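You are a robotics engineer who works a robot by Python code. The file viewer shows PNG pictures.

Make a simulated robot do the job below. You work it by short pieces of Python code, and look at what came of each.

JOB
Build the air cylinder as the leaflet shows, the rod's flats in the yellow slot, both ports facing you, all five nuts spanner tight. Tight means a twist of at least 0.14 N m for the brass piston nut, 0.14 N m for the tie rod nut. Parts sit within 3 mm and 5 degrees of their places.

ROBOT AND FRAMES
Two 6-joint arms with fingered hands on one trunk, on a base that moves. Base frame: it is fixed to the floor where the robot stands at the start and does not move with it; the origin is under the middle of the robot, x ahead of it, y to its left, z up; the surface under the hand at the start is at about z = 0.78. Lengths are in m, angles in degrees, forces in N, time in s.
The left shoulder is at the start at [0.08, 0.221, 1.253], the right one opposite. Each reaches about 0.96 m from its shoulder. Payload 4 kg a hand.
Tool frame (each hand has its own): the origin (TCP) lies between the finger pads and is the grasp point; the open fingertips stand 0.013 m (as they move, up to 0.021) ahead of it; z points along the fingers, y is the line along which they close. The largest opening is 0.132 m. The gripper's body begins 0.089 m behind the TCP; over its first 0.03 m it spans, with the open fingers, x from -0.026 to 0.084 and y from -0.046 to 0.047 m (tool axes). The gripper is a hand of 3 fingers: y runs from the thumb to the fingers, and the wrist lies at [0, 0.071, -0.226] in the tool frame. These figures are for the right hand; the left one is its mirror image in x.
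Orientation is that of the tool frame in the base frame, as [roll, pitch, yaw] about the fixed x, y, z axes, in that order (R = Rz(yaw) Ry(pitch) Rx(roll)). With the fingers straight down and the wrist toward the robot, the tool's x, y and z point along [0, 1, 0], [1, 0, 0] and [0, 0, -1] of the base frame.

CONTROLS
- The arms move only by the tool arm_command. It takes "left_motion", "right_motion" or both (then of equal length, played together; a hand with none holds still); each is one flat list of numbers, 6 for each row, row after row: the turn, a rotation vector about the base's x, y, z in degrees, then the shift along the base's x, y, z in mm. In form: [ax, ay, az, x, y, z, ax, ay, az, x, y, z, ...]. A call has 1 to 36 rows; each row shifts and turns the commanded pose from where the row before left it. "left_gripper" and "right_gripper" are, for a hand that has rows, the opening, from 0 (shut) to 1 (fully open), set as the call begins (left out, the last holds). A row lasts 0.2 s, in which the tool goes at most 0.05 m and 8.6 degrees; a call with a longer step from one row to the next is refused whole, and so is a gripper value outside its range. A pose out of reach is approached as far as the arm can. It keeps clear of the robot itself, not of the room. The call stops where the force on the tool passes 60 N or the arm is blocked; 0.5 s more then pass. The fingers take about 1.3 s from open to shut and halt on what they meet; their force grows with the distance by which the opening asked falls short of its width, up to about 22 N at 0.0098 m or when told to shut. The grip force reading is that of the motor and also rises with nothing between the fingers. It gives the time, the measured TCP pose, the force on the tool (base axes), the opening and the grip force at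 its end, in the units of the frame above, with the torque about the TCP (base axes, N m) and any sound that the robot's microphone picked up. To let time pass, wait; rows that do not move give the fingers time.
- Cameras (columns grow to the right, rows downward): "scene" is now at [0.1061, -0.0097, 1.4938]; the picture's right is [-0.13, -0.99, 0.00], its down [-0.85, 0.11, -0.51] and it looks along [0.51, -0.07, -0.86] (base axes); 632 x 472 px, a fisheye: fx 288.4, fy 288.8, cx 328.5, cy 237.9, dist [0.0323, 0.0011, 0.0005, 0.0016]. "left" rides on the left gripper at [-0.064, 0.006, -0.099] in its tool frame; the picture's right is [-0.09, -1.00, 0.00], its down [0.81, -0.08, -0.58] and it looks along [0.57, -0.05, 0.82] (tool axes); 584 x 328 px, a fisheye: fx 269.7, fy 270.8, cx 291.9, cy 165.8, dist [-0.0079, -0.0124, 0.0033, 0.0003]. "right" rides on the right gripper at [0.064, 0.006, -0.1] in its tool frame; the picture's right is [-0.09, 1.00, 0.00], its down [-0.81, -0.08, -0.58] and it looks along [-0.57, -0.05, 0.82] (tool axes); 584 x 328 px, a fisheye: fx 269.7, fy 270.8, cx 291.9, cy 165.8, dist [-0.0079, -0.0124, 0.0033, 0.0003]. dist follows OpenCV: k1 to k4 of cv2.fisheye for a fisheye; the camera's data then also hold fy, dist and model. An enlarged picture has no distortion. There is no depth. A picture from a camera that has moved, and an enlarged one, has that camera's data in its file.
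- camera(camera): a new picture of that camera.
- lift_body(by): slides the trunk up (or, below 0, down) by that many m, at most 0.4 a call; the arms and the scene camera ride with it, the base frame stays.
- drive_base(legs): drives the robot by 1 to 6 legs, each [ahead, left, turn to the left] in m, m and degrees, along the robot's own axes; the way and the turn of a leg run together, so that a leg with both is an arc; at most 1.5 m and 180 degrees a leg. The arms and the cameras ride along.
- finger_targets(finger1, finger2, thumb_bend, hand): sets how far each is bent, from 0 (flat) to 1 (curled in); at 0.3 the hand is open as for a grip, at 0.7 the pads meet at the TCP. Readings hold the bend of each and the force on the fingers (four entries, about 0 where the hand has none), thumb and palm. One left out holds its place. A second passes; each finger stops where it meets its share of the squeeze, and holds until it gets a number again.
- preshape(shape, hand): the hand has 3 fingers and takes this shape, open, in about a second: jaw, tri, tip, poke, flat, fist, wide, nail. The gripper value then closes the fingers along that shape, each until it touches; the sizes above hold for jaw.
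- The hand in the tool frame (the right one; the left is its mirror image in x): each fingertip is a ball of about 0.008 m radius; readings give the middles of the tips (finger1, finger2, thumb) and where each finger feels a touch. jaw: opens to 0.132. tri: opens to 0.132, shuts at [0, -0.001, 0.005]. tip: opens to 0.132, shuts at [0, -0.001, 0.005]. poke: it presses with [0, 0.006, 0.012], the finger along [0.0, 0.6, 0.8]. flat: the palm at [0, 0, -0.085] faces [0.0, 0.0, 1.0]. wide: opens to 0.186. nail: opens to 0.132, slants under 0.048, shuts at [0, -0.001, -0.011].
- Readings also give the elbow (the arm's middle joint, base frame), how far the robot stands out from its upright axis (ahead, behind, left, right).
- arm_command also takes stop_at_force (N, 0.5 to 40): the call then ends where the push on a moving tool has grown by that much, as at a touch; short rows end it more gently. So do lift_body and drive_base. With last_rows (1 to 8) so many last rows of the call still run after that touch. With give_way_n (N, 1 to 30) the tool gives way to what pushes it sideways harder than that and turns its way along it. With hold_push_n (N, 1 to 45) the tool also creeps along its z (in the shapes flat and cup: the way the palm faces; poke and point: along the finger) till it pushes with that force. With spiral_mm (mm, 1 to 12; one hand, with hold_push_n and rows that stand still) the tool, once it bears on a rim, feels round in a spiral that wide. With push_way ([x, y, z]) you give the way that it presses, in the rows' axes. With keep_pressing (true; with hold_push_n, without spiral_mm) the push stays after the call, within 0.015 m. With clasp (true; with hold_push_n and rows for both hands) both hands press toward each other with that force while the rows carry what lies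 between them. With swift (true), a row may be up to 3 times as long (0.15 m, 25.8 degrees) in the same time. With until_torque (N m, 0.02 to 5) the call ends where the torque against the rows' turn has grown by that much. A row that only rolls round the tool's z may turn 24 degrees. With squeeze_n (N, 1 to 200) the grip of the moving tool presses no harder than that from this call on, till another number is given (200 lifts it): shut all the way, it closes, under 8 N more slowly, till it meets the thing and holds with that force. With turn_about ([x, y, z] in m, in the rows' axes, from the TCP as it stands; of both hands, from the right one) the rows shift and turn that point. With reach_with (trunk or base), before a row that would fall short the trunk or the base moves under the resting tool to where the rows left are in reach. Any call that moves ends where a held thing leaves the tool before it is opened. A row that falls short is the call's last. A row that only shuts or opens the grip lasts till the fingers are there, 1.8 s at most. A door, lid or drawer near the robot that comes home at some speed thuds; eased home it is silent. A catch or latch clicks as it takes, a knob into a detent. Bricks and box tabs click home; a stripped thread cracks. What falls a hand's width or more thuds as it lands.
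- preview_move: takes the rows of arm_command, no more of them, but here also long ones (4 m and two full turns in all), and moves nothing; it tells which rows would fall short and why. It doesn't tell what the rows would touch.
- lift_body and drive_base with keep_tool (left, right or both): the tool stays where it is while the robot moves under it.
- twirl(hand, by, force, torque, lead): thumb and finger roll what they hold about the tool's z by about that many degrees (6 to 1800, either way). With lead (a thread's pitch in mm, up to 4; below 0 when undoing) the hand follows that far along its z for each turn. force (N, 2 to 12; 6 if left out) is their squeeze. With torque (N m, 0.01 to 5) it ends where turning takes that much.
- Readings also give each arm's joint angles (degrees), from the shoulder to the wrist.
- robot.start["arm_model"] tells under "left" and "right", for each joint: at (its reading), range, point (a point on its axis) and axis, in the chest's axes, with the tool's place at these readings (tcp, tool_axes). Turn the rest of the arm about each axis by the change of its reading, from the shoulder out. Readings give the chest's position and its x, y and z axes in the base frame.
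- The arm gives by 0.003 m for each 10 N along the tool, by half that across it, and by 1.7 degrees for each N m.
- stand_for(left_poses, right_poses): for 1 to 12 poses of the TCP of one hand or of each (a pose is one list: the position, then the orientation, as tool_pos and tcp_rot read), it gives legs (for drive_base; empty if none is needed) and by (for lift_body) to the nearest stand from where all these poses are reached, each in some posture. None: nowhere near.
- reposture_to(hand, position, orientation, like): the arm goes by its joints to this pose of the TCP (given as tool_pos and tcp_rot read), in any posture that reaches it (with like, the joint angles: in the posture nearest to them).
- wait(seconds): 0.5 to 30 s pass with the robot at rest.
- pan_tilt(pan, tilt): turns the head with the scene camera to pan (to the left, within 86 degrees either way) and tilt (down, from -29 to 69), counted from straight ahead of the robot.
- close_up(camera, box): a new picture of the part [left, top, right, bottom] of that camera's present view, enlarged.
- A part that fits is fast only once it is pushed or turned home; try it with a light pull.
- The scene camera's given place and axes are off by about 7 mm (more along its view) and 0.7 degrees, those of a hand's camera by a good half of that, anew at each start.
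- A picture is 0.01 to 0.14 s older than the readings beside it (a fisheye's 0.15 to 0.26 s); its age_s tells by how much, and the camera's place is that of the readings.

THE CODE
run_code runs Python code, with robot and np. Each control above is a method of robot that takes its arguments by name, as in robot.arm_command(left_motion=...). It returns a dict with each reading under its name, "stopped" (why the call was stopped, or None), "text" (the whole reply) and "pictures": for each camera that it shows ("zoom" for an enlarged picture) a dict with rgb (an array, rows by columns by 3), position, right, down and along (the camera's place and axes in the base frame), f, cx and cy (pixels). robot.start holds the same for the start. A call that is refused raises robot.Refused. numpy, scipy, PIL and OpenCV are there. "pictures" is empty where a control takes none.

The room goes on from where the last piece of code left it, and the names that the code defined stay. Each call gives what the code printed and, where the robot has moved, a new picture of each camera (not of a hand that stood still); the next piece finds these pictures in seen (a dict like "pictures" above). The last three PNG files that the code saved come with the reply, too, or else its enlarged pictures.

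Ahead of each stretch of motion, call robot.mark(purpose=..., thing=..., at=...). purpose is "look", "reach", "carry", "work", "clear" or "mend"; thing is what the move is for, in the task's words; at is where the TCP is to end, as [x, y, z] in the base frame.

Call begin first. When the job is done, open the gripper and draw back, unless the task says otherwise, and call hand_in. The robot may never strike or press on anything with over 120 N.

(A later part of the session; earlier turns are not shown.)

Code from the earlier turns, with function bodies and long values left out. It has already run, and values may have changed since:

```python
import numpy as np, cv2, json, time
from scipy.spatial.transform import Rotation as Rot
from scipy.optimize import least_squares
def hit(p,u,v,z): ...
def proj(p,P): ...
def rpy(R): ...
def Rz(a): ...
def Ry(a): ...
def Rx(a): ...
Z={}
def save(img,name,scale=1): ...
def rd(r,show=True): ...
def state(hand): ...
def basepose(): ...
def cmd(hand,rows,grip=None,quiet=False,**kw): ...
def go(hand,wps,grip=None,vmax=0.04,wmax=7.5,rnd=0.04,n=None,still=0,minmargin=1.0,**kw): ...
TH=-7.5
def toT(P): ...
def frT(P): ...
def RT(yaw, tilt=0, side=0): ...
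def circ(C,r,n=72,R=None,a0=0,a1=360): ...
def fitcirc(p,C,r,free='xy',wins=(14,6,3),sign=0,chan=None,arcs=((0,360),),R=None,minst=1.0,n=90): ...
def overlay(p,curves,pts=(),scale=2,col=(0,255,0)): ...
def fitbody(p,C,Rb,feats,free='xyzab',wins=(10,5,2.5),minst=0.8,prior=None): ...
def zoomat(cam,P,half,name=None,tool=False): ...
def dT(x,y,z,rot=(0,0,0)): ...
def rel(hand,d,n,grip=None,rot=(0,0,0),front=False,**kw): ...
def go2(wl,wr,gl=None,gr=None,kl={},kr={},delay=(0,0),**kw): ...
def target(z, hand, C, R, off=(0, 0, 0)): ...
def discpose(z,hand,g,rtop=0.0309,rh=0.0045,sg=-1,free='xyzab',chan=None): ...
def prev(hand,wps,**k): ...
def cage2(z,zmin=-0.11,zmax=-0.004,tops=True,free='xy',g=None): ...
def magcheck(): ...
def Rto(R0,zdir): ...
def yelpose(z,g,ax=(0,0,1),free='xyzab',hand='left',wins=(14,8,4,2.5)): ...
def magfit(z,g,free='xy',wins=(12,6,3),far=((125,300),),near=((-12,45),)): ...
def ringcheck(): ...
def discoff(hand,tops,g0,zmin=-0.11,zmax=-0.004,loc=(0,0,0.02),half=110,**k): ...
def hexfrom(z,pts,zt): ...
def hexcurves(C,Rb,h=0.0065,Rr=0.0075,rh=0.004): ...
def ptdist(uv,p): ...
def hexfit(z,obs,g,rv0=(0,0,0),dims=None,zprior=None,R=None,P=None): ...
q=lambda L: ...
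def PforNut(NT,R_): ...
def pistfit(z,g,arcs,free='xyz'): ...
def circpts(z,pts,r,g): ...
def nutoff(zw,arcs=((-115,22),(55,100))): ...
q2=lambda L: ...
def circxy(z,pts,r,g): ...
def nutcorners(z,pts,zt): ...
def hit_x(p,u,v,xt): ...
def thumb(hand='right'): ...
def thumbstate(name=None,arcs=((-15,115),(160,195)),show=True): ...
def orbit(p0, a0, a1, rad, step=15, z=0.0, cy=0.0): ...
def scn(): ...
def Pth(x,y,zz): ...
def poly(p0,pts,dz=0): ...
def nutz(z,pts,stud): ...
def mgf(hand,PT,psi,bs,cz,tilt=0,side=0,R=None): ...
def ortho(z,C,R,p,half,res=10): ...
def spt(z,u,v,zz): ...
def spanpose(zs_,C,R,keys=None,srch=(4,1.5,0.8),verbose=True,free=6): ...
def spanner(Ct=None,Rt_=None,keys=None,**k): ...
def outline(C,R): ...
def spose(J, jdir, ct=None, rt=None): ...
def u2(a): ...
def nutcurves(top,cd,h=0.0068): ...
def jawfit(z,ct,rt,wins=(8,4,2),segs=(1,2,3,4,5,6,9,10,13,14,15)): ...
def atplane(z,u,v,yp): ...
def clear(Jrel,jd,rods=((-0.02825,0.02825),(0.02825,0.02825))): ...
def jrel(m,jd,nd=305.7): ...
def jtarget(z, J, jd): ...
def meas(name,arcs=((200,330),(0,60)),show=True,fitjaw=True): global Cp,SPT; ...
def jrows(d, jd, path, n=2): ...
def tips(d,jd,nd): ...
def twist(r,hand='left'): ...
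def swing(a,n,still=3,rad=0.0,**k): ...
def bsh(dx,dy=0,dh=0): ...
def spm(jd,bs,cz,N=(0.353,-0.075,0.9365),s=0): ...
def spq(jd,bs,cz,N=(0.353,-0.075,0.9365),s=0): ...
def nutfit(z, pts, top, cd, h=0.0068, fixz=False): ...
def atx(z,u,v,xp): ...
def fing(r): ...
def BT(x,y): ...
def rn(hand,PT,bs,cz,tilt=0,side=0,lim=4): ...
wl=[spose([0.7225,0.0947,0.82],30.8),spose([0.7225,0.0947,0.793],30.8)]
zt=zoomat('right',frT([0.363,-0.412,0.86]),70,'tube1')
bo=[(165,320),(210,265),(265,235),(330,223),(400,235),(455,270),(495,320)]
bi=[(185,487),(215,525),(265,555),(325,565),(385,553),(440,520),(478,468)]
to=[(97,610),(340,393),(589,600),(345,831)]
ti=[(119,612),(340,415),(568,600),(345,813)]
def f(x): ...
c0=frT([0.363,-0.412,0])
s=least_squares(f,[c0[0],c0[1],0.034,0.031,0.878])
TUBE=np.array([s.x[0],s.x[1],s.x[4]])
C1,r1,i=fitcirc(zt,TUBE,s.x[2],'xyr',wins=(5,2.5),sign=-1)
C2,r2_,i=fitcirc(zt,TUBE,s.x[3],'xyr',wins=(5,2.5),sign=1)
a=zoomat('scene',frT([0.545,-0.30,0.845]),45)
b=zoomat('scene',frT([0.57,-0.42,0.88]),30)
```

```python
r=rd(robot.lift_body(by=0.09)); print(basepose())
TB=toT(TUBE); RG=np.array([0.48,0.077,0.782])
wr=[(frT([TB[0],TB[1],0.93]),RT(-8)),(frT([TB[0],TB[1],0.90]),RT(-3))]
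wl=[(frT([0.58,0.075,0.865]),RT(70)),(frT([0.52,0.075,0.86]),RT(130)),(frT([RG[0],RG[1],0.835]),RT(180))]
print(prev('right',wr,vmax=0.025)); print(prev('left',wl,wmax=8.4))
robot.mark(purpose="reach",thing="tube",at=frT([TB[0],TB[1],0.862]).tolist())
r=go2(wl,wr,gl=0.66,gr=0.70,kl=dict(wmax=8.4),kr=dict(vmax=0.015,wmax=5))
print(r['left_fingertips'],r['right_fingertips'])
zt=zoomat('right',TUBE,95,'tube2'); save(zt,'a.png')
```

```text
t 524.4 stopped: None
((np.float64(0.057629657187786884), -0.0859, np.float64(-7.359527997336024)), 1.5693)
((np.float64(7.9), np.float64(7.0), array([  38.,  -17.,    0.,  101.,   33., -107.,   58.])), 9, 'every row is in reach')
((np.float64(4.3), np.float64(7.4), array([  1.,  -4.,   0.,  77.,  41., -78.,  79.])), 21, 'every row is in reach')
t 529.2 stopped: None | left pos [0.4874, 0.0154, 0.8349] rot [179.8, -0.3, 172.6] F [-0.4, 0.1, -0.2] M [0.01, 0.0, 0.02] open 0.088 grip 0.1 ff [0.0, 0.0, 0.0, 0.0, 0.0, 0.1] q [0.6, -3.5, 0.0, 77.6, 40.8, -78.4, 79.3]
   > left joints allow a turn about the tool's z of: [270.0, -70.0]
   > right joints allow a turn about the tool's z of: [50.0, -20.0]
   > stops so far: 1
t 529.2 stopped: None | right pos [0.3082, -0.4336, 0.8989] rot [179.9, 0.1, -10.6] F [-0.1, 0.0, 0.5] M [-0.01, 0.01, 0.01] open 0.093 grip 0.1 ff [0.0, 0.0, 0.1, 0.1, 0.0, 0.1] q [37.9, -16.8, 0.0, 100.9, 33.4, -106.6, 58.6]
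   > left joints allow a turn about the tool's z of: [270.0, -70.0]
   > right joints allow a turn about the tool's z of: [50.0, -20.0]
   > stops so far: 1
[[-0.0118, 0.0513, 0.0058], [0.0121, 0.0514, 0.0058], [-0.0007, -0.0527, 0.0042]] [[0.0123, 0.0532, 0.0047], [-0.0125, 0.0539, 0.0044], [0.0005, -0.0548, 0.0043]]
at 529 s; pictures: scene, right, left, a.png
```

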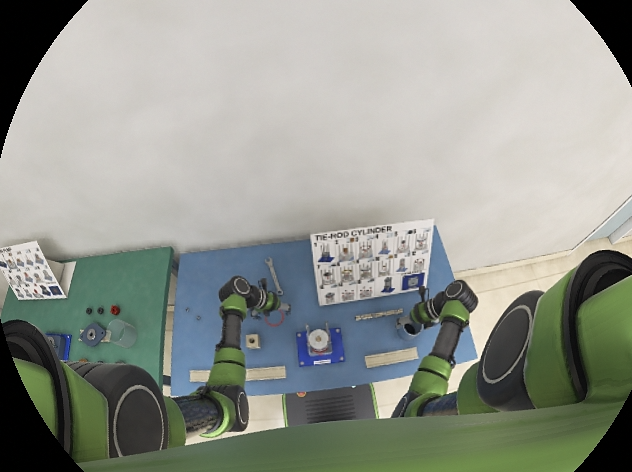

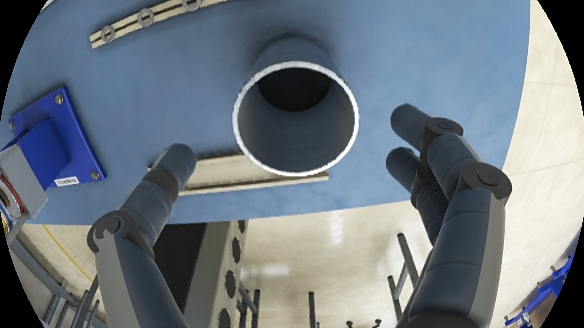

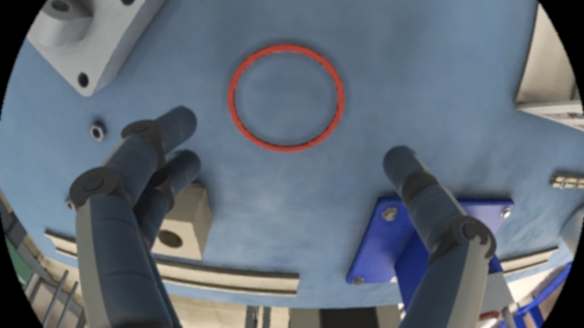

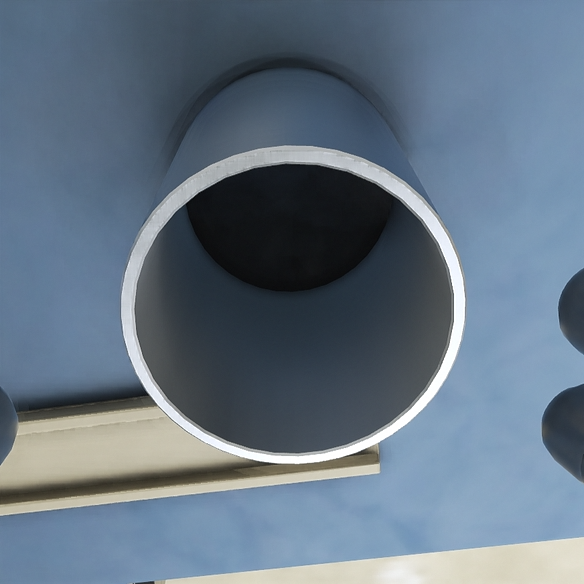

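```python
C1,r1,i=fitcirc(zt,TUBE,0.0317,'xyz',wins=(16,8,4,2.5),sign=1); print(toT(C1),i)
P,R=zt['tool']; print('tube in tool',(R.T@(C1-P)*1000).round(1))
Rg=RT(-3); Pg=target(zt,'right',C1,Rg,(0,0.0005,-0.010)); print(toT(Pg))
r=go('right',[(Pg,Rg)],vmax=0.012,stop_at_force=4)
zt=zoomat('right',[0,0,-0.005],120,'tube3',tool=True); save(zt,'a.png')
P,R=zt['tool']; C1,r1,i=fitcirc(zt,C1,0.0317,'xyz',wins=(16,8,4,2.5),sign=1); print(toT(C1),i,'tube in tool',(R.T@(C1-P)*1000).round(1))
```

```text
[ 0.3608 -0.3911  0.8701] {'rms': 0.55, 'n': 86, 'inl': 68}
tube in tool [ 1.2  2.6 29.7]
[ 0.3632 -0.3919  0.8592]
t 531.4 stopped: None | right pos [0.3087, -0.4349, 0.8598] rot [179.9, 0.1, -10.6] F [-0.1, 1.3, 0.1] M [0.0, 0.0, -0.03] open 0.093 grip 0.0 ff [0.0, 0.0, 0.0, 0.0, 0.0, 0.1] q [38.2, -15.0, 0.0, 92.6, 32.4, -101.3, 54.8]
   > right joints allow a turn about the tool's z of: [60.0, -40.0]
   > stops so far: 1
[ 0.3607 -0.39    0.871 ] {'rms': 0.29, 'n': 90, 'inl': 75} tube in tool [ 0.1  0.4 -9.8]
at 531 s; pictures: scene, right, a.png
```

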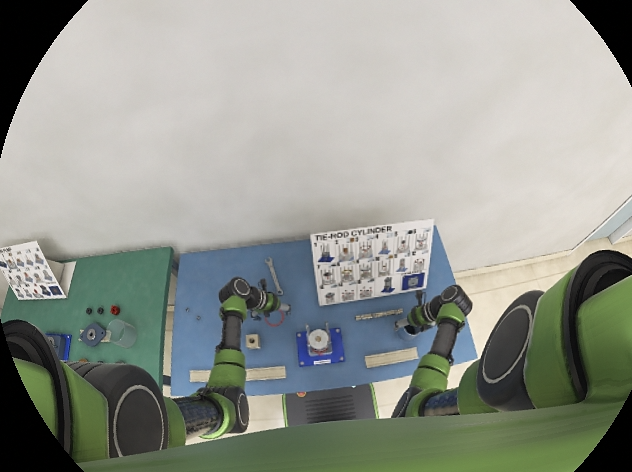

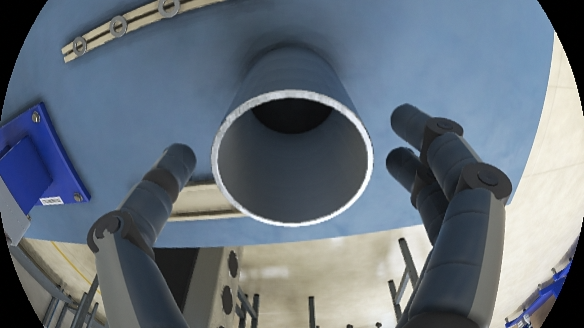

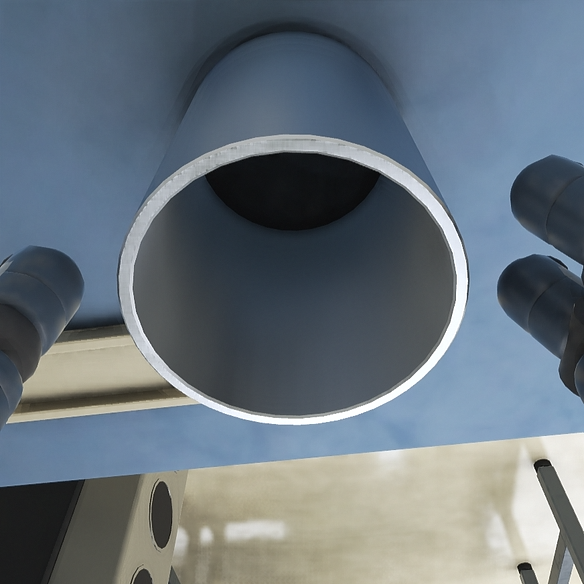

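```python
r=cmd('right',[0.0]*6,grip=0.3,squeeze_n=12); print(r['right_fingertips'])
robot.mark(purpose="carry",thing="tube",at=frT([0.354,-0.073,0.962]).tolist())
P0,R0=state('right')
wr=[(P0+[0,0,0.07],R0),(frT([0.41,-0.32,1.06]),RT(-8)),(frT([0.385,-0.19,1.125]),RT(-4)),(frT([0.354,-0.073,1.118]),RT(0))]
print(prev('right',wr,vmax=0.035,rnd=0.04))
def tubepose(name=None,g=None,show=True):
    z=zoomat('right',[0,0,0.01],120,name,tool=True); P,R=z['tool']; g=g or (np.array([0,0.0005,-0.010]),np.eye(3))
    feats=[dict(z=0,r=0.0317,sign=1),dict(z=0,r=0.0345,sign=-1,arcs=((-50,50),(130,230))),dict(z=TH_,r=0.0345,arcs=((-45,45),),maxwin=6),dict(z=TH_,r=0.0315,arcs=((135,225),),maxwin=6)]
    C,Rb,i,cv=fitbody(z,P+R@g[0],R@g[1],feats[:2],free='xyz',wins=(14,7,3))
    C,Rb,i,cv=fitbody(z,C,Rb,feats,free='xyzab',wins=(10,5,2.5))
    print('tube in tool',(R.T@(C-P)*1000).round(1),'axis',(R.T@Rb[:,2]).round(3),'bottom',toT(C+Rb[:,2]*TH_).round(4),'axis bench',toT(Rb[:,2]).round(3),i)
    if show: save(overlay(z,cv,scale=2),'a.png')
    return z,C,Rb
TH_=0.0895
z,C,Rb=tubepose('tube4')
```

```text
t 533.9 stopped: None | right pos [0.3103, -0.4357, 0.8616] rot [179.9, 0.1, -10.6] F [-0.5, -0.3, -0.5] M [0.04, 0.01, 0.0] open 0.0635 grip 12.1 ff [5.6, 6.4, 0.1, 0.1, 11.8, 0.0] q [38.1, -14.9, 0.0, 92.8, 32.5, -101.3, 54.9]
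   > left_mean force: [-0.04, -0.09, 0.1]
   > right_mean force: [0.09, -0.03, 0.14]
   > right_touch: [[0.0103, 0.0341, 0.0002], [-0.0105, 0.0343, 0.0001], [-0.0002, -0.0327, -0.0026]]
   > right joints allow a turn about the tool's z of: [60.0, -40.0]
   > stops so far: 1
[[0.012, 0.0391, 0.0003], [-0.0113, 0.0394, -0.0008], [-0.0001, -0.0391, -0.0029]]
((np.float64(1.9), np.float64(8.3), array([-37., -14.,   0., 136.,  31., -94., 137.])), 15, 'every row is in reach')
tube in tool [  0.5   0.8 -10.8] axis [ 0.004 -0.019  1.   ] bottom [ 0.3623 -0.3904  0.7829] axis bench [ 0.002  0.016 -1.   ] {'med': 0.51, 'n': 183, 'inl': 141}
at 534 s; pictures: scene, right, a.png
```

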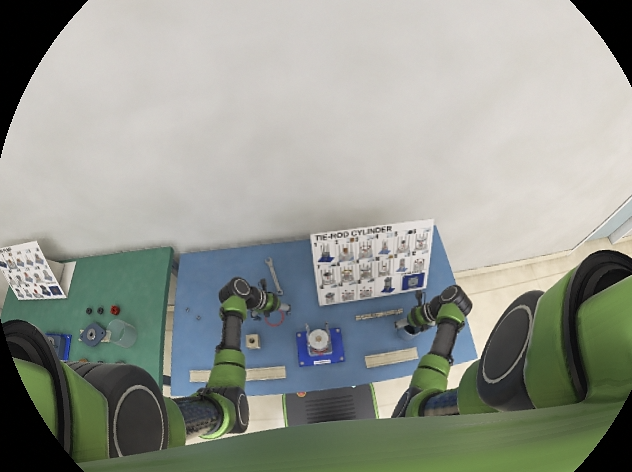

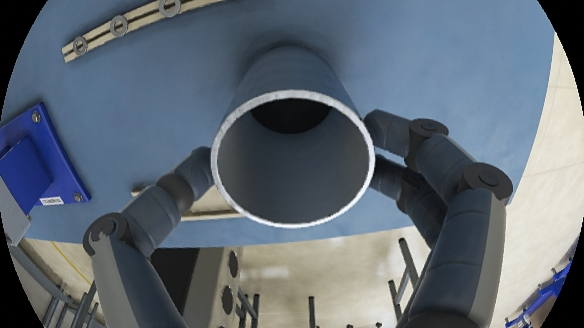

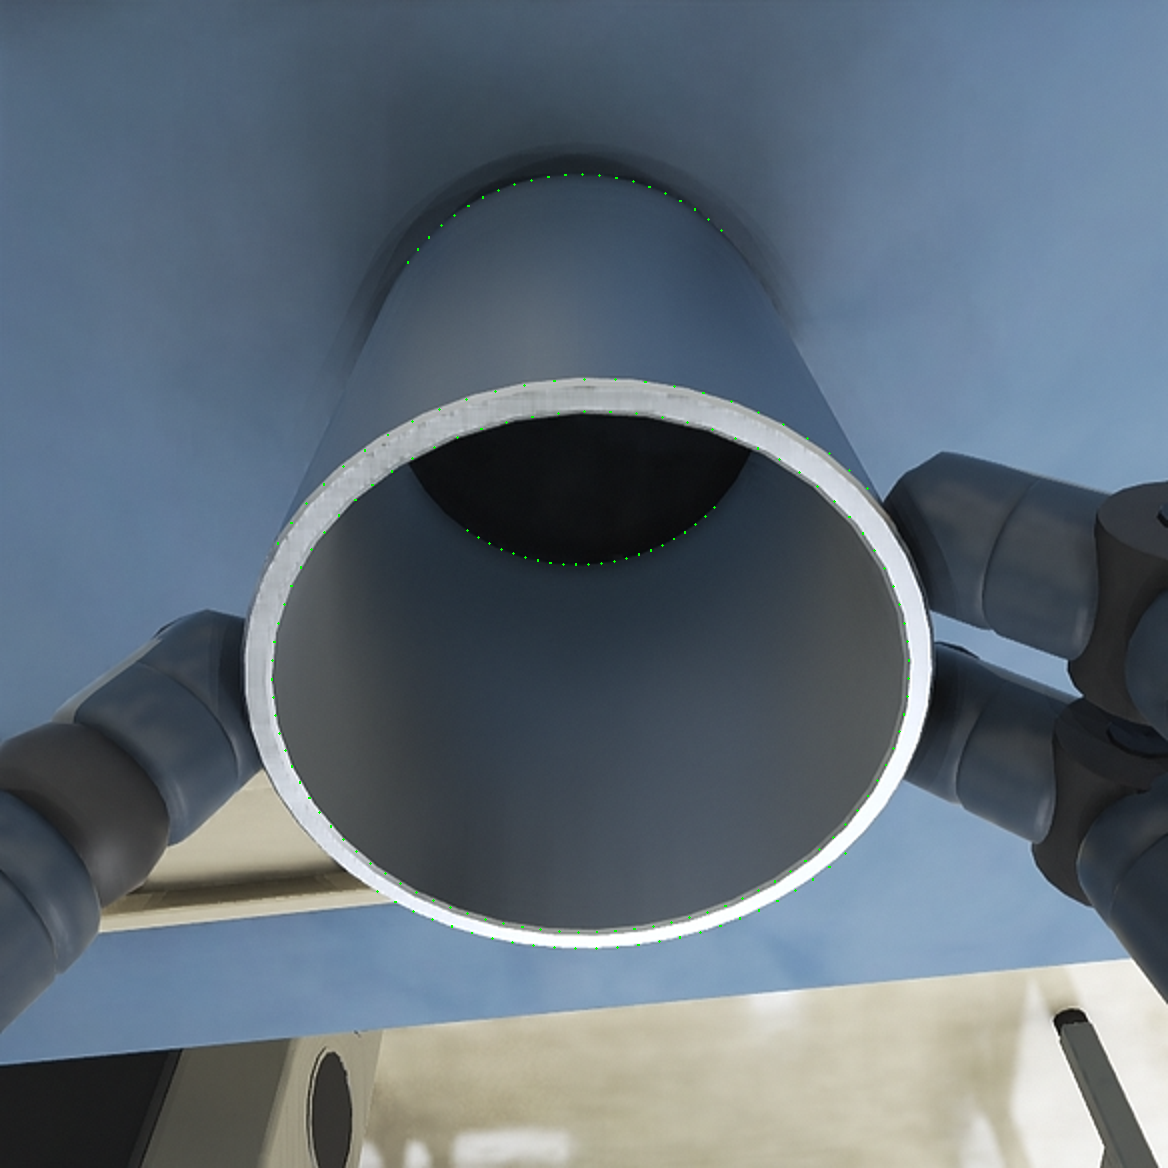

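```python
wr=[(P0+[0,0,0.07],R0),(frT([0.41,-0.32,1.06]),RT(-18)),(frT([0.385,-0.19,1.125]),RT(-8)),(frT([0.354,-0.073,1.118]),RT(0))]
print(prev('right',wr,vmax=0.03,rnd=0.04))
r=go('right',wr,vmax=0.03,rnd=0.04); print(r['right_fingertips'])
z,C,Rb=tubepose('tube5',g=(np.array([0.0005,0.0008,-0.0108]),Rx(1.0)))
zc=zoomat('right',frT([0.365,-0.073,0.99]),110,'tube5c'); save(zc,'b.png',1.5)
```

```text
((np.float64(4.7), np.float64(7.5), array([-37., -14.,   0., 136.,  31., -94., 137.])), 18, 'every row is in reach')
t 538.7 stopped: None | right pos [0.3422, -0.1187, 1.1173] rot [-179.7, -0.4, -7.4] F [-0.3, 0.6, -1.3] M [-0.01, -0.03, 0.01] open 0.0638 grip 12.2 ff [5.8, 6.3, 0.0, 0.0, 11.7, 0.0] q [-36.6, -14.8, 0.0, 136.3, 31.1, -93.7, 136.5]
   > right_touch: [[0.0098, 0.034, 0.0003], [-0.0095, 0.0341, -0.0001], [0.0002, -0.0325, -0.0017]]
   > right joints allow a turn about the tool's z of: [30.0, -30.0]
   > stops so far: 1
[[0.012, 0.0391, 0.0003], [-0.0113, 0.0394, -0.0008], [-0.0001, -0.0391, -0.0029]]
tube in tool [  1.1   0.7 -11.4] axis [ 0.002 -0.019  1.   ] bottom [ 0.3542 -0.0727  1.0399] axis bench [ 0.007  0.024 -1.   ] {'med': 0.45, 'n': 176, 'inl': 142}
at 539 s; pictures: scene, right, a.png, b.png
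```

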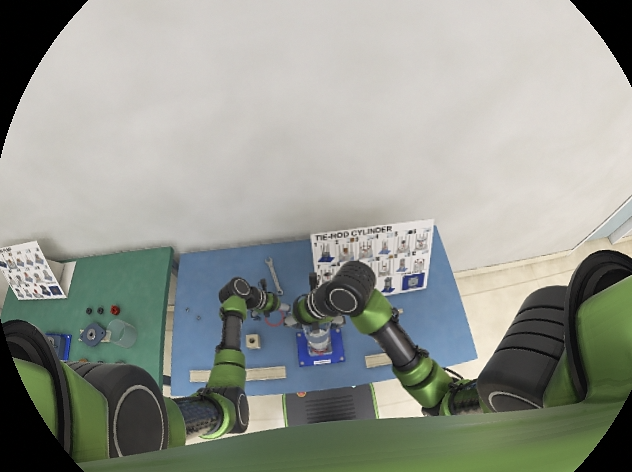

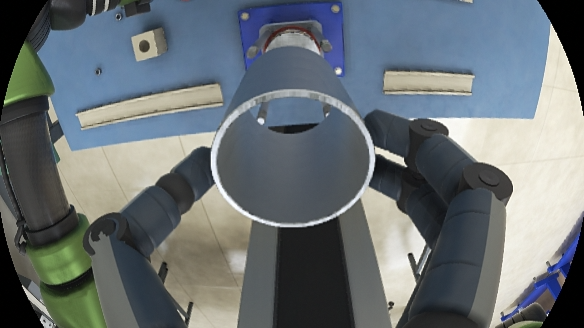

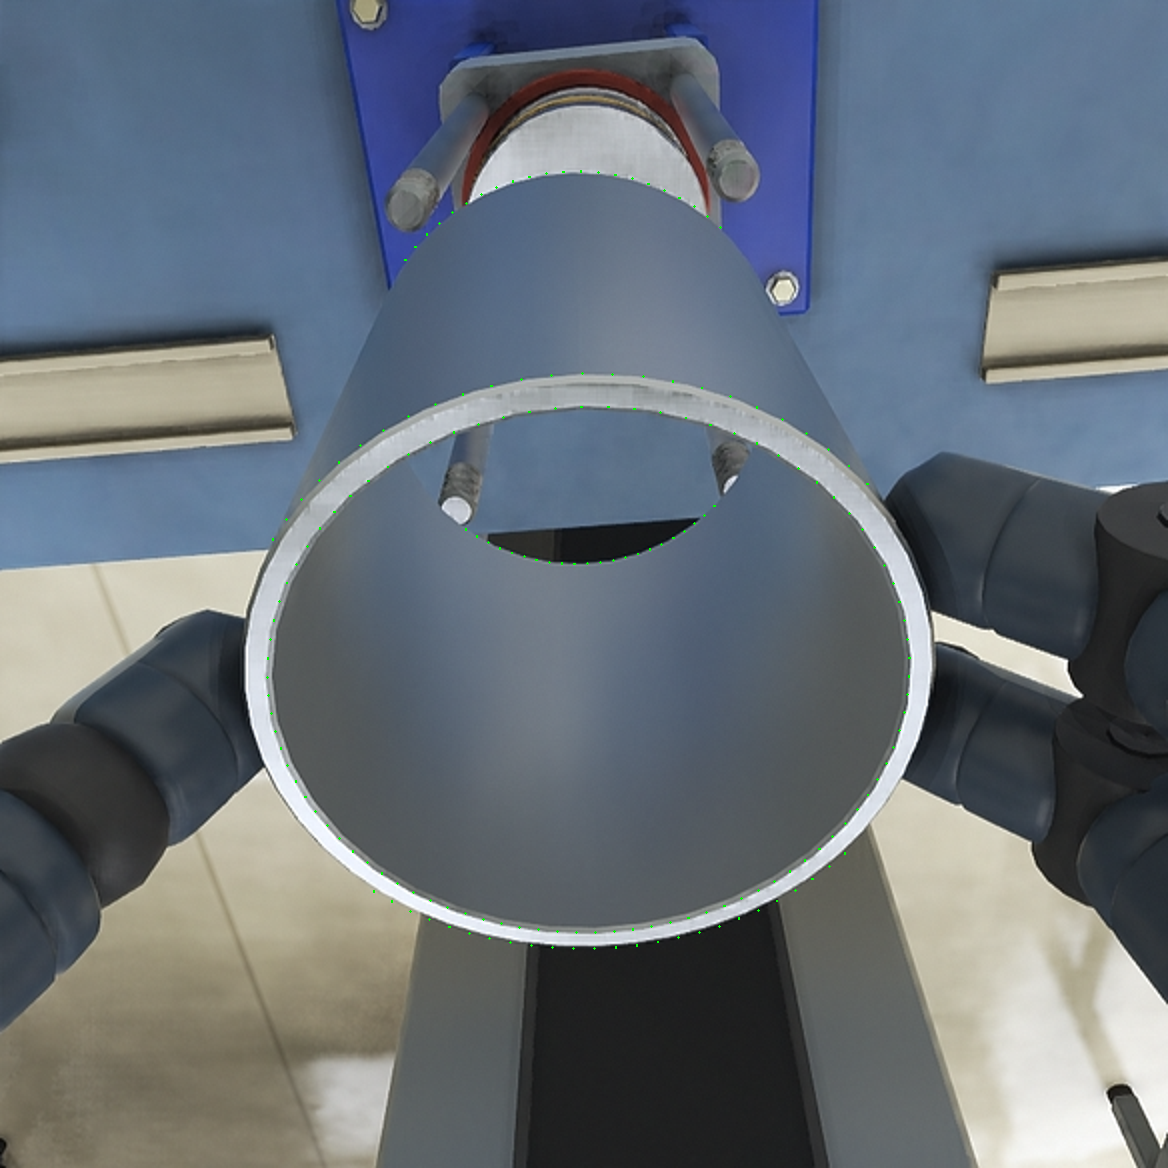

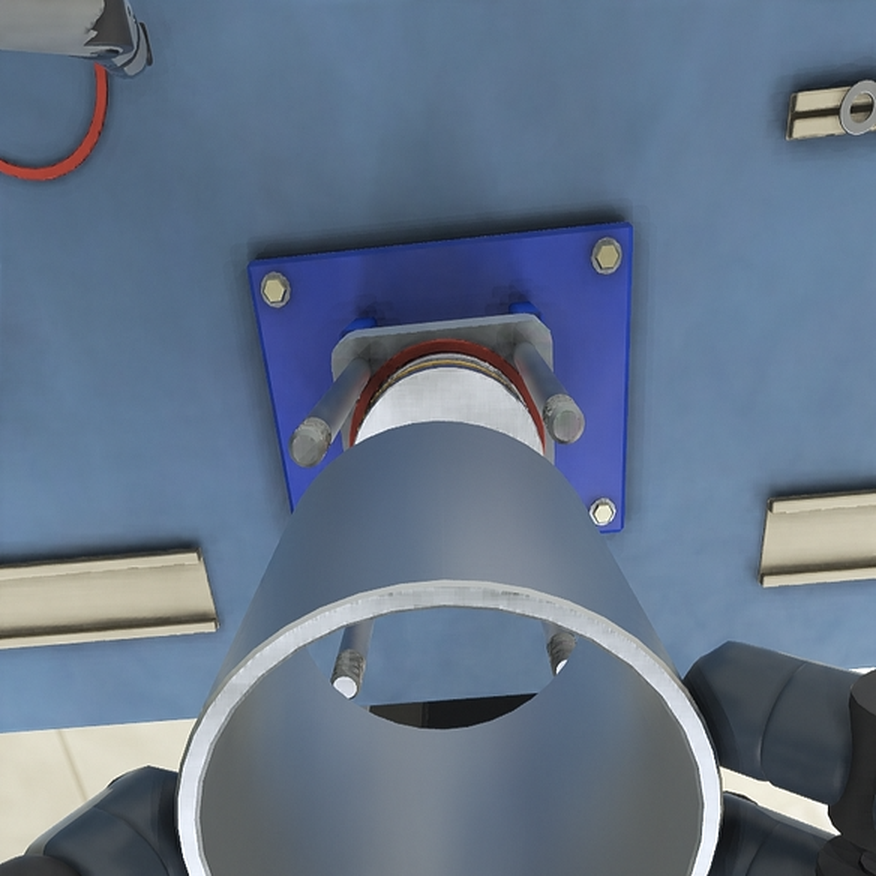

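```python
def cagetop(z,pts,g=(0.354,-0.073,1.017),scale=2,fixyaw=False):
    g=frT(g)
    def f(x):
        return np.concatenate([proj(z,g+x[:3]/1000+Rz(TH+x[3])@np.array([sx*0.02825,sy*0.02825,0]))-((u+0.5)/scale-0.5,(v+0.5)/scale-0.5) for u,v,sx,sy in pts]+[[(x[3]+0.35)*(10 if fixyaw else 0.01)]])
    s=least_squares(f,np.zeros(4)); c=g+s.x[:3]/1000; print('cage top',toT(c),'yaw',s.x[3].round(2),'res',np.abs(s.fun).max().round(2)); return c
Cc=cagetop(z,[(405,209,1,1),(738,179,1,-1),(456,510,-1,1)])
zc=Z['tube5c']; zp=zoomat('right',frT([0.375,-0.073,0.92]),35,'tube5p')
Cq,_,i=fitcirc(zp,frT([0.353,-0.073,Cc[2]-0.0895]),0.0309,'xy',wins=(20,8,4),arcs=((-65,50),),sign=-1,chan=(1,0.3,0),n=160); print(toT(Cq),i)
save(overlay(zp,[circ(Cq,0.0309,120)],scale=1),'a.png')
```

```text
cage top [ 0.3533 -0.0736  1.0177] yaw -0.3 res 0.35
[ 0.3535 -0.0737  0.9282] {'rms': 0.21, 'n': 50, 'inl': 40}
at 539 s; pictures: a.png
```

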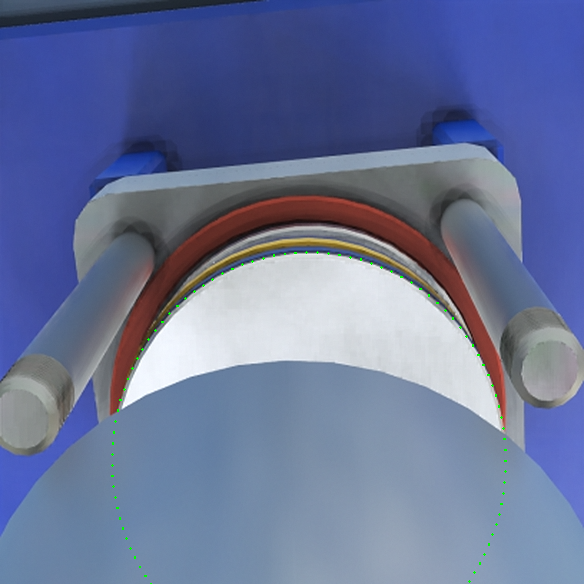

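```python
def alignto(hand,z,Cnow,axis_now,Cgoal):
    # command pose so that point Cnow goes to Cgoal and axis_now points straight down (all as seen in picture z)
    Pc,Rc=z['tool']; v=np.cross(axis_now,[0,0,-1.]); s=np.linalg.norm(v); W=Rot.from_rotvec(v/s*np.arcsin(s)).as_matrix() if s>1e-9 else np.eye(3)
    P1=np.array(Cgoal)-W@(np.array(Cnow)-Pc); Ps,Rs=state(hand); return Ps+(P1-Pc),W@Rs
def relmove(hand,z,Cnow,axis_now,Cgoal,n,**k):
    P1,R1=alignto(hand,z,Cnow,axis_now,Cgoal); Ps,Rs=state(hand)
    return rel(hand,P1-Ps,n,rot=Rot.from_matrix(R1@Rs.T).as_rotvec(degrees=True),**k)
Bt=C+Rb[:,2]*TH_
r=relmove('right',z,Bt,Rb[:,2],Cc+[0,0,0.005],4,front=True,stop_at_force=3)
z,C,Rb=tubepose('tube6',g=(np.array([0.001,0.0008,-0.0112]),Rx(1.0)))
```

```text
t 540.0 stopped: None | right pos [0.3399, -0.1178, 1.0993] rot [178.9, 0.0, -7.4] F [0.0, 0.2, -1.4] M [0.04, -0.02, 0.0] open 0.0631 grip 12.4 ff [6.0, 6.3, 0.1, 0.0, 12.0, 0.0] q [-38.0, -15.2, 0.0, 133.7, 29.6, -91.8, 136.2]
   > right_touch: [[0.0101, 0.0347, -0.0001], [-0.0099, 0.0338, -0.0009], [0.0005, -0.0331, -0.0026]]
   > right joints allow a turn about the tool's z of: [30.0, -30.0]
   > stops so far: 1
tube in tool [  0.9   0.8 -10.8] axis [ 0.003 -0.019  1.   ] bottom [ 0.3514 -0.0708  1.0206] axis bench [ 0.004  0.    -1.   ] {'med': 0.54, 'n': 178, 'inl': 127}
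at 540 s; pictures: scene, right, a.png
```

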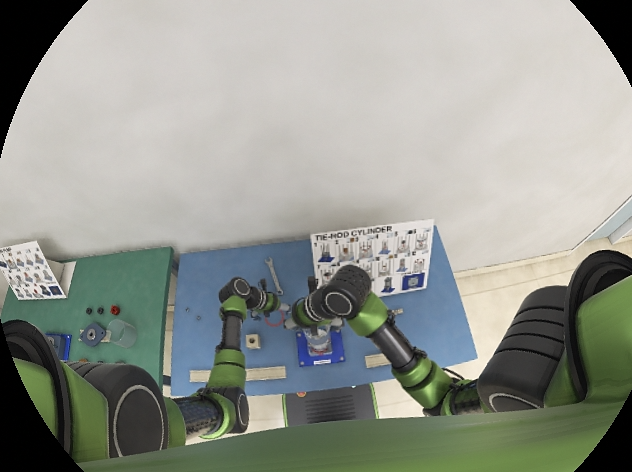

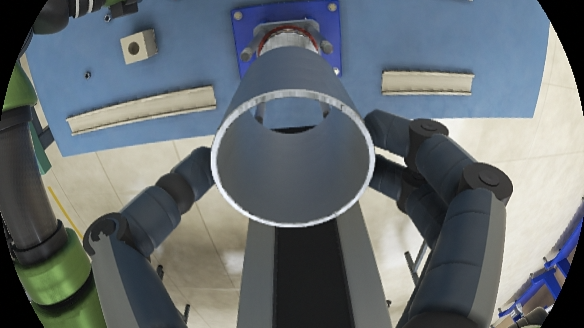

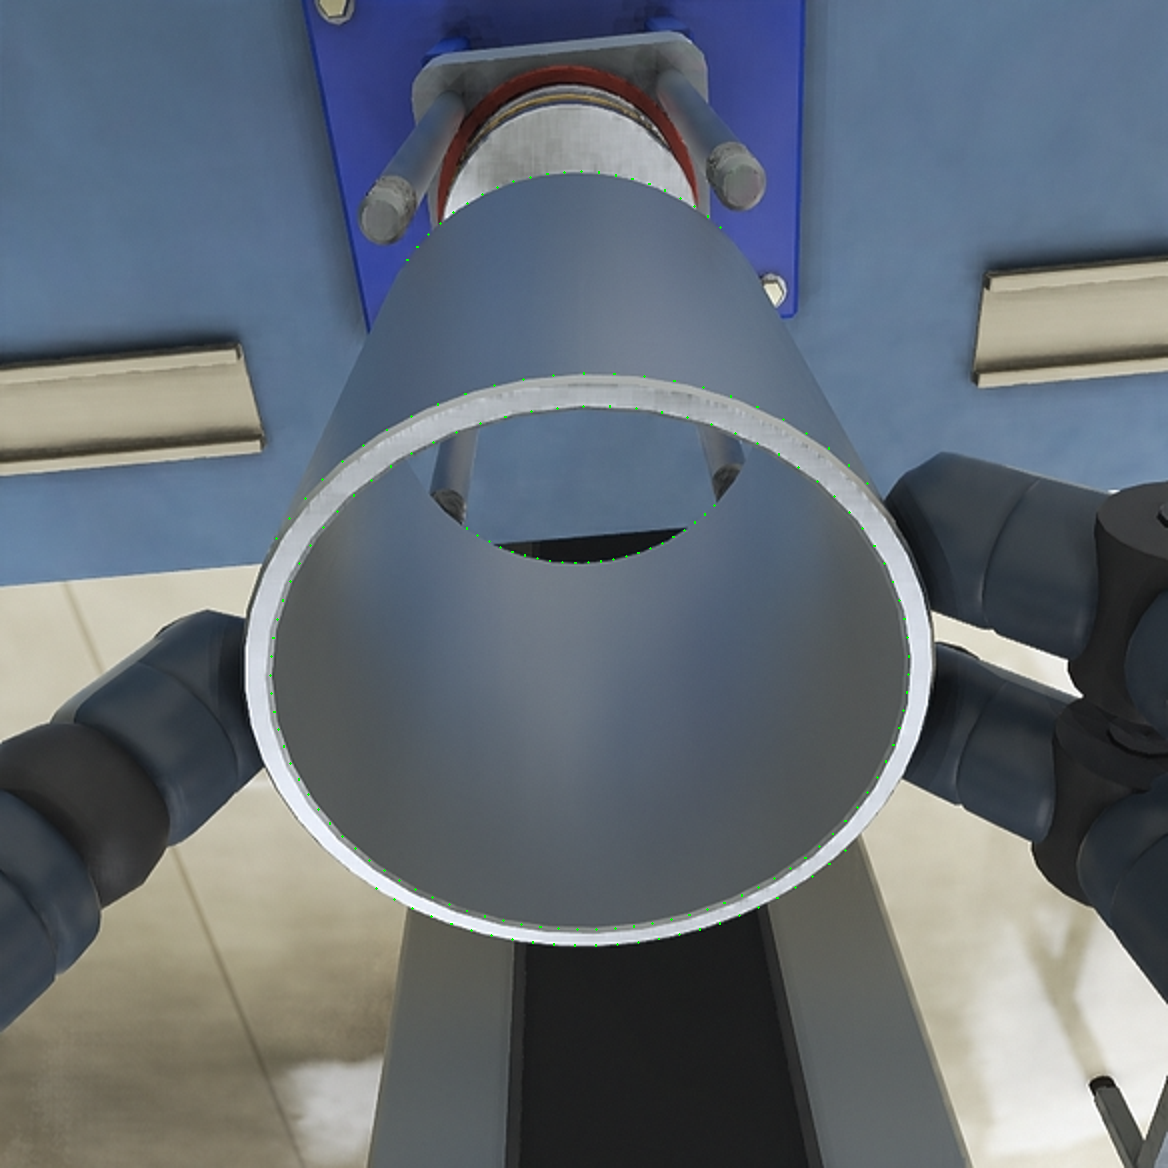

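```python
Cc=cagetop(z,[(382,217,1,1),(739,185,1,-1)],fixyaw=True)
def pist2(gz,g=(0.353,-0.072)):
    zp=zoomat('right',frT([0.375,-0.073,0.92]),40)
    Cq,_,i=fitcirc(zp,frT([g[0],g[1],gz]),0.0309,'xy',wins=(20,8,4),arcs=((-55,40),),sign=-1,chan=(1,0.3,0),n=160); print('piston',toT(Cq),i); return Cq,zp
Cq,zp=pist2(Cc[2]-0.0895)
Bt=C+Rb[:,2]*TH_; print('bottom - cage',toT(Bt-Cc)*1000)
```

```text
cage top [ 0.3524 -0.0706  1.0135] yaw -0.38 res 0.8
piston [ 0.3527 -0.0706  0.924 ] {'rms': 0.28, 'n': 42, 'inl': 36}
bottom - cage [-0.9638 -0.1947  7.0478]
at 540 s; pictures: 1061_zoom.png
```

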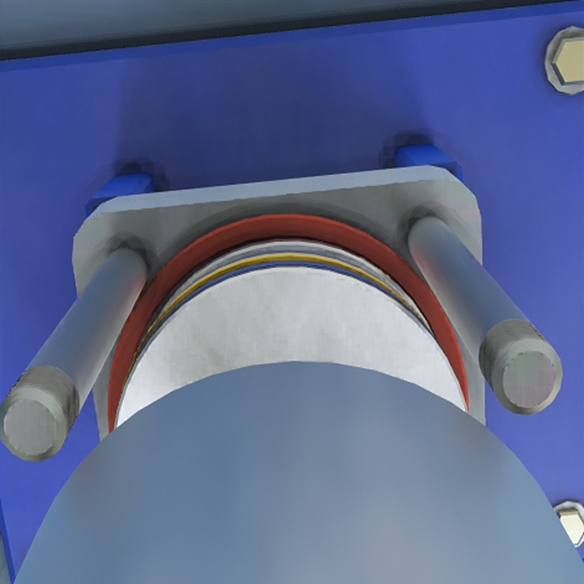

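```python
rows=dT(0.7,0.2,-3)+dT(0,0,-5)*16
r=cmd('right',rows,stop_at_force=4)
z,C,Rb=tubepose('tube7',g=(np.array([0.001,0.0008,-0.0112]),Rx(1.0)))
Cq,zp=pist2(0.927); save(zp,'b.png')
Bt=C+Rb[:,2]*TH_; print('bottom - piston',toT(Bt-Cq)*1000)
```

```text
t 543.8 stopped: None | right pos [0.3426, -0.1168, 1.0175] rot [178.9, -0.1, -7.5] F [0.5, -0.7, -1.6] M [0.02, -0.01, 0.03] open 0.0629 grip 11.7 ff [6.2, 6.2, 0.0, 0.0, 12.1, 0.1] q [-37.8, -18.5, 0.0, 122.0, 30.3, -78.8, 128.6]
   > right_touch: [[0.01, 0.0345, 0.0005], [-0.0097, 0.0337, -0.0007], [-0.0001, -0.0319, -0.0025]]
   > right joints allow a turn about the tool's z of: [30.0, -50.0]
   > stops so far: 1
tube in tool [  1.1   0.5 -11.1] axis [-0.024 -0.011  1.   ] bottom [ 0.3508 -0.0718  0.9397] axis bench [-0.024 -0.008 -1.   ] {'med': 0.57, 'n': 177, 'inl': 116}
piston [ 0.3533 -0.0714  0.927 ] {'rms': 0.28, 'n': 34, 'inl': 24}
bottom - piston [-2.4888 -0.4134 12.6856]
at 544 s; pictures: scene, right, a.png, b.png
```

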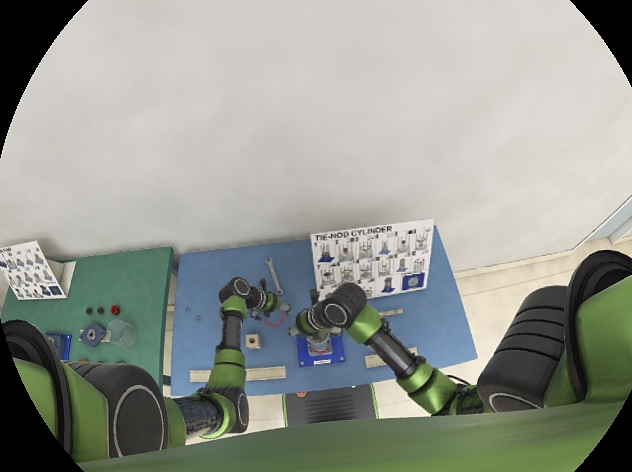

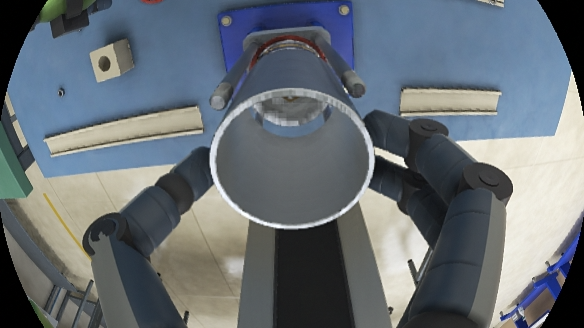

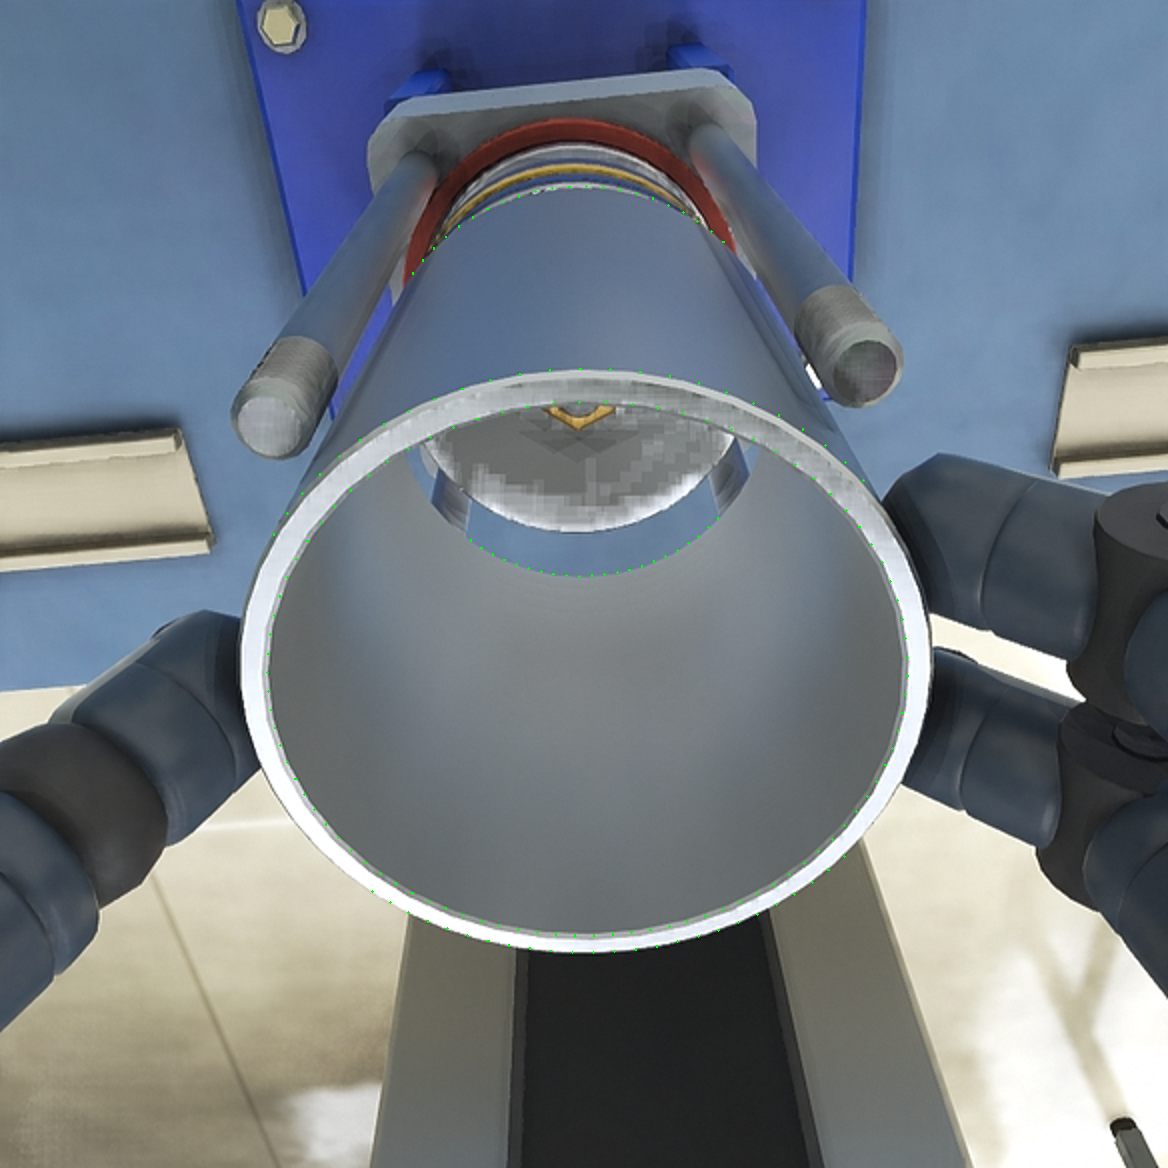

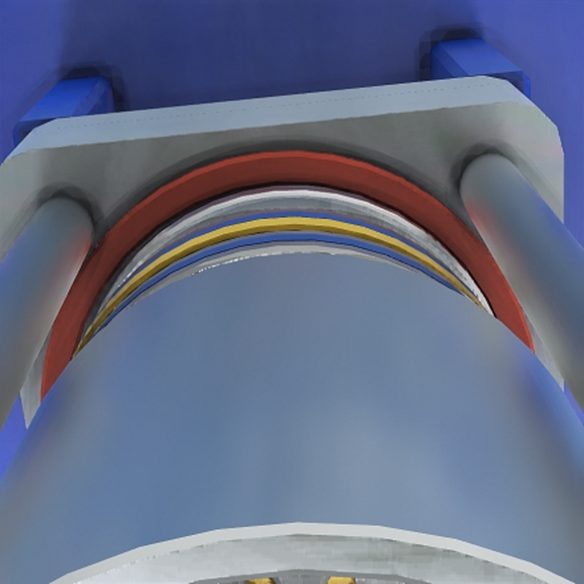

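```python
Cc=cagetop(z,[(268,424,1,1),(865,370,1,-1)],fixyaw=True)
def pist3(z,gz):
    Cq,_,i=fitcirc(z,frT([0.353,-0.072,gz]),0.031,'xy',wins=(10,5,2.5),arcs=((125,220),),sign=-1,chan=(1,0.3,0),n=160); print('piston via tube',toT(Cq),i); return Cq
Cq=pist3(z,Cc[2]-0.0895)
print('top - cage',toT(C-Cc)*1000,'bottom - piston',toT(Bt-Cq)*1000)
```

```text
cage top [ 0.353  -0.0714  1.0176] yaw -0.36 res 0.14
piston via tube [ 0.3533 -0.0713  0.9281] {'rms': 0.23, 'n': 42, 'inl': 40}
top - cage [-0.0138  0.3432 11.6037] bottom - piston [-2.4829 -0.4698 11.6332]
at 544 s; pictures: none, as the robot has not moved
```

```python
r=relmove('right',z,Bt,Rb[:,2],Cq+[0,0,0.005],4,front=True,stop_at_force=3)
z,C,Rb=tubepose('tube8',g=(np.array([0.001,0.0005,-0.0111]),Ry(-1.3)@Rx(0.6)))
Bt=C+Rb[:,2]*TH_; Cq=pist3(z,0.928); print('bottom - piston',toT(Bt-Cq)*1000)
```

```text
t 545.1 stopped: None | right pos [0.3432, -0.1172, 1.011] rot [179.2, -0.9, -7.6] F [0.1, -0.4, -2.1] M [-0.03, 0.02, -0.02] open 0.0629 grip 11.4 ff [6.1, 6.3, 0.0, 0.0, 12.0, 0.0] q [-38.0, -19.2, 0.0, 121.4, 30.1, -76.7, 127.5]
   > right_touch: [[0.0097, 0.0345, -0.0004], [-0.0101, 0.0339, -0.0013], [0.0001, -0.033, -0.0022]]
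   > right joints allow a turn about the tool's z of: [30.0, -60.0]
   > stops so far: 1
tube in tool [  1.5   0.3 -11.9] axis [-0.023 -0.008  1.   ] bottom [ 0.3529 -0.0704  0.9337] axis bench [-0.006 -0.005 -1.   ] {'med': 0.32, 'n': 158, 'inl': 125}
piston via tube [ 0.3557 -0.0708  0.928 ] {'rms': 0.41, 'n': 37, 'inl': 29}
bottom - piston [-2.7267  0.4101  5.6673]
at 545 s; pictures: scene, right, a.png
```

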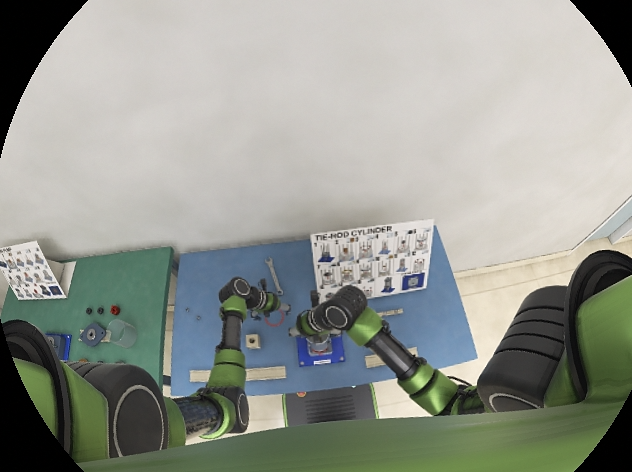

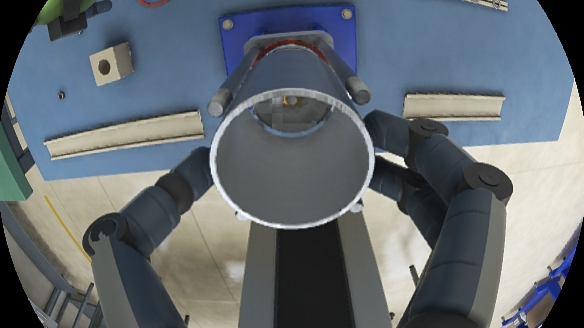

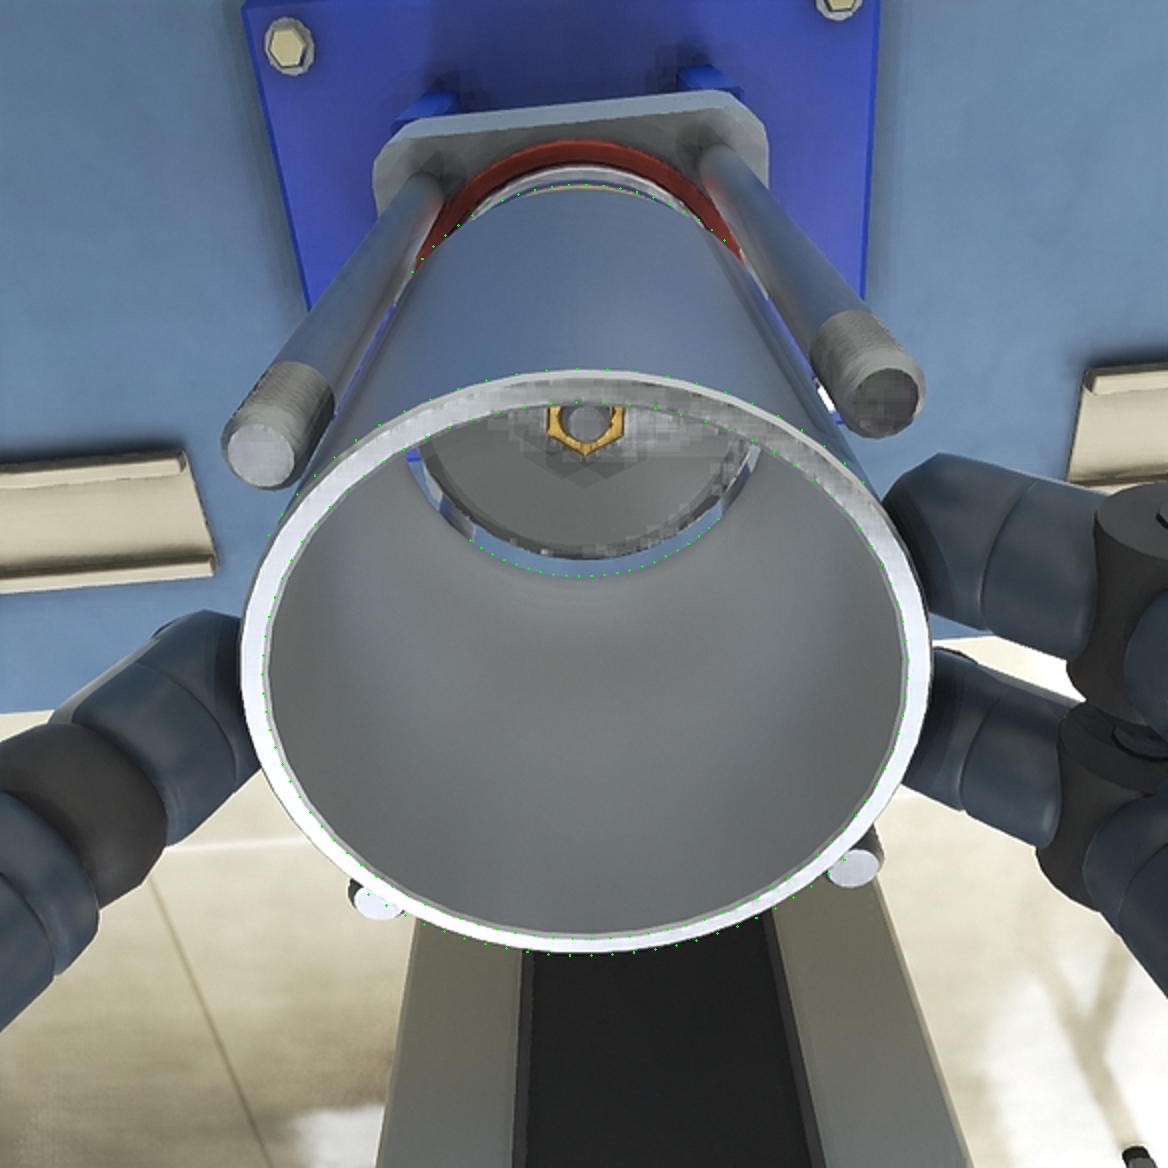

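```python
Cc=cagetop(z,[(259,453,1,1),(886,402,1,-1),(378,903,-1,1),(854,868,-1,-1)])
St=hit(z,586/2,424/2,Cc[2]-0.0895+0.0112); print('stud',toT(St))
Cq,_,i=fitcirc(z,np.r_[St[:2],Cc[2]-0.0895],0.0311,'xy',wins=(2.5,1.5),arcs=((135,215),),sign=1,chan=(0,0,1),n=160); print(toT(Cq),i)
print('top - cage',toT(C-Cc)*1000,'bottom - stud',toT(Bt-St)*1000,'bottom-piston',toT(Bt-Cq)*1000)
```

```text
cage top [ 0.3527 -0.0709  1.0176] yaw -0.46 res 0.76
stud [ 0.3523 -0.071   0.9393]
[ 0.3529 -0.071   0.9281] {'rms': 0.27, 'n': 31, 'inl': 31}
top - cage [0.7364 0.9446 5.5173] bottom - stud [ 0.653   0.6062 -5.6798] bottom-piston [-0.0047  0.5933  5.5202]
at 545 s; pictures: none, as the robot has not moved
```

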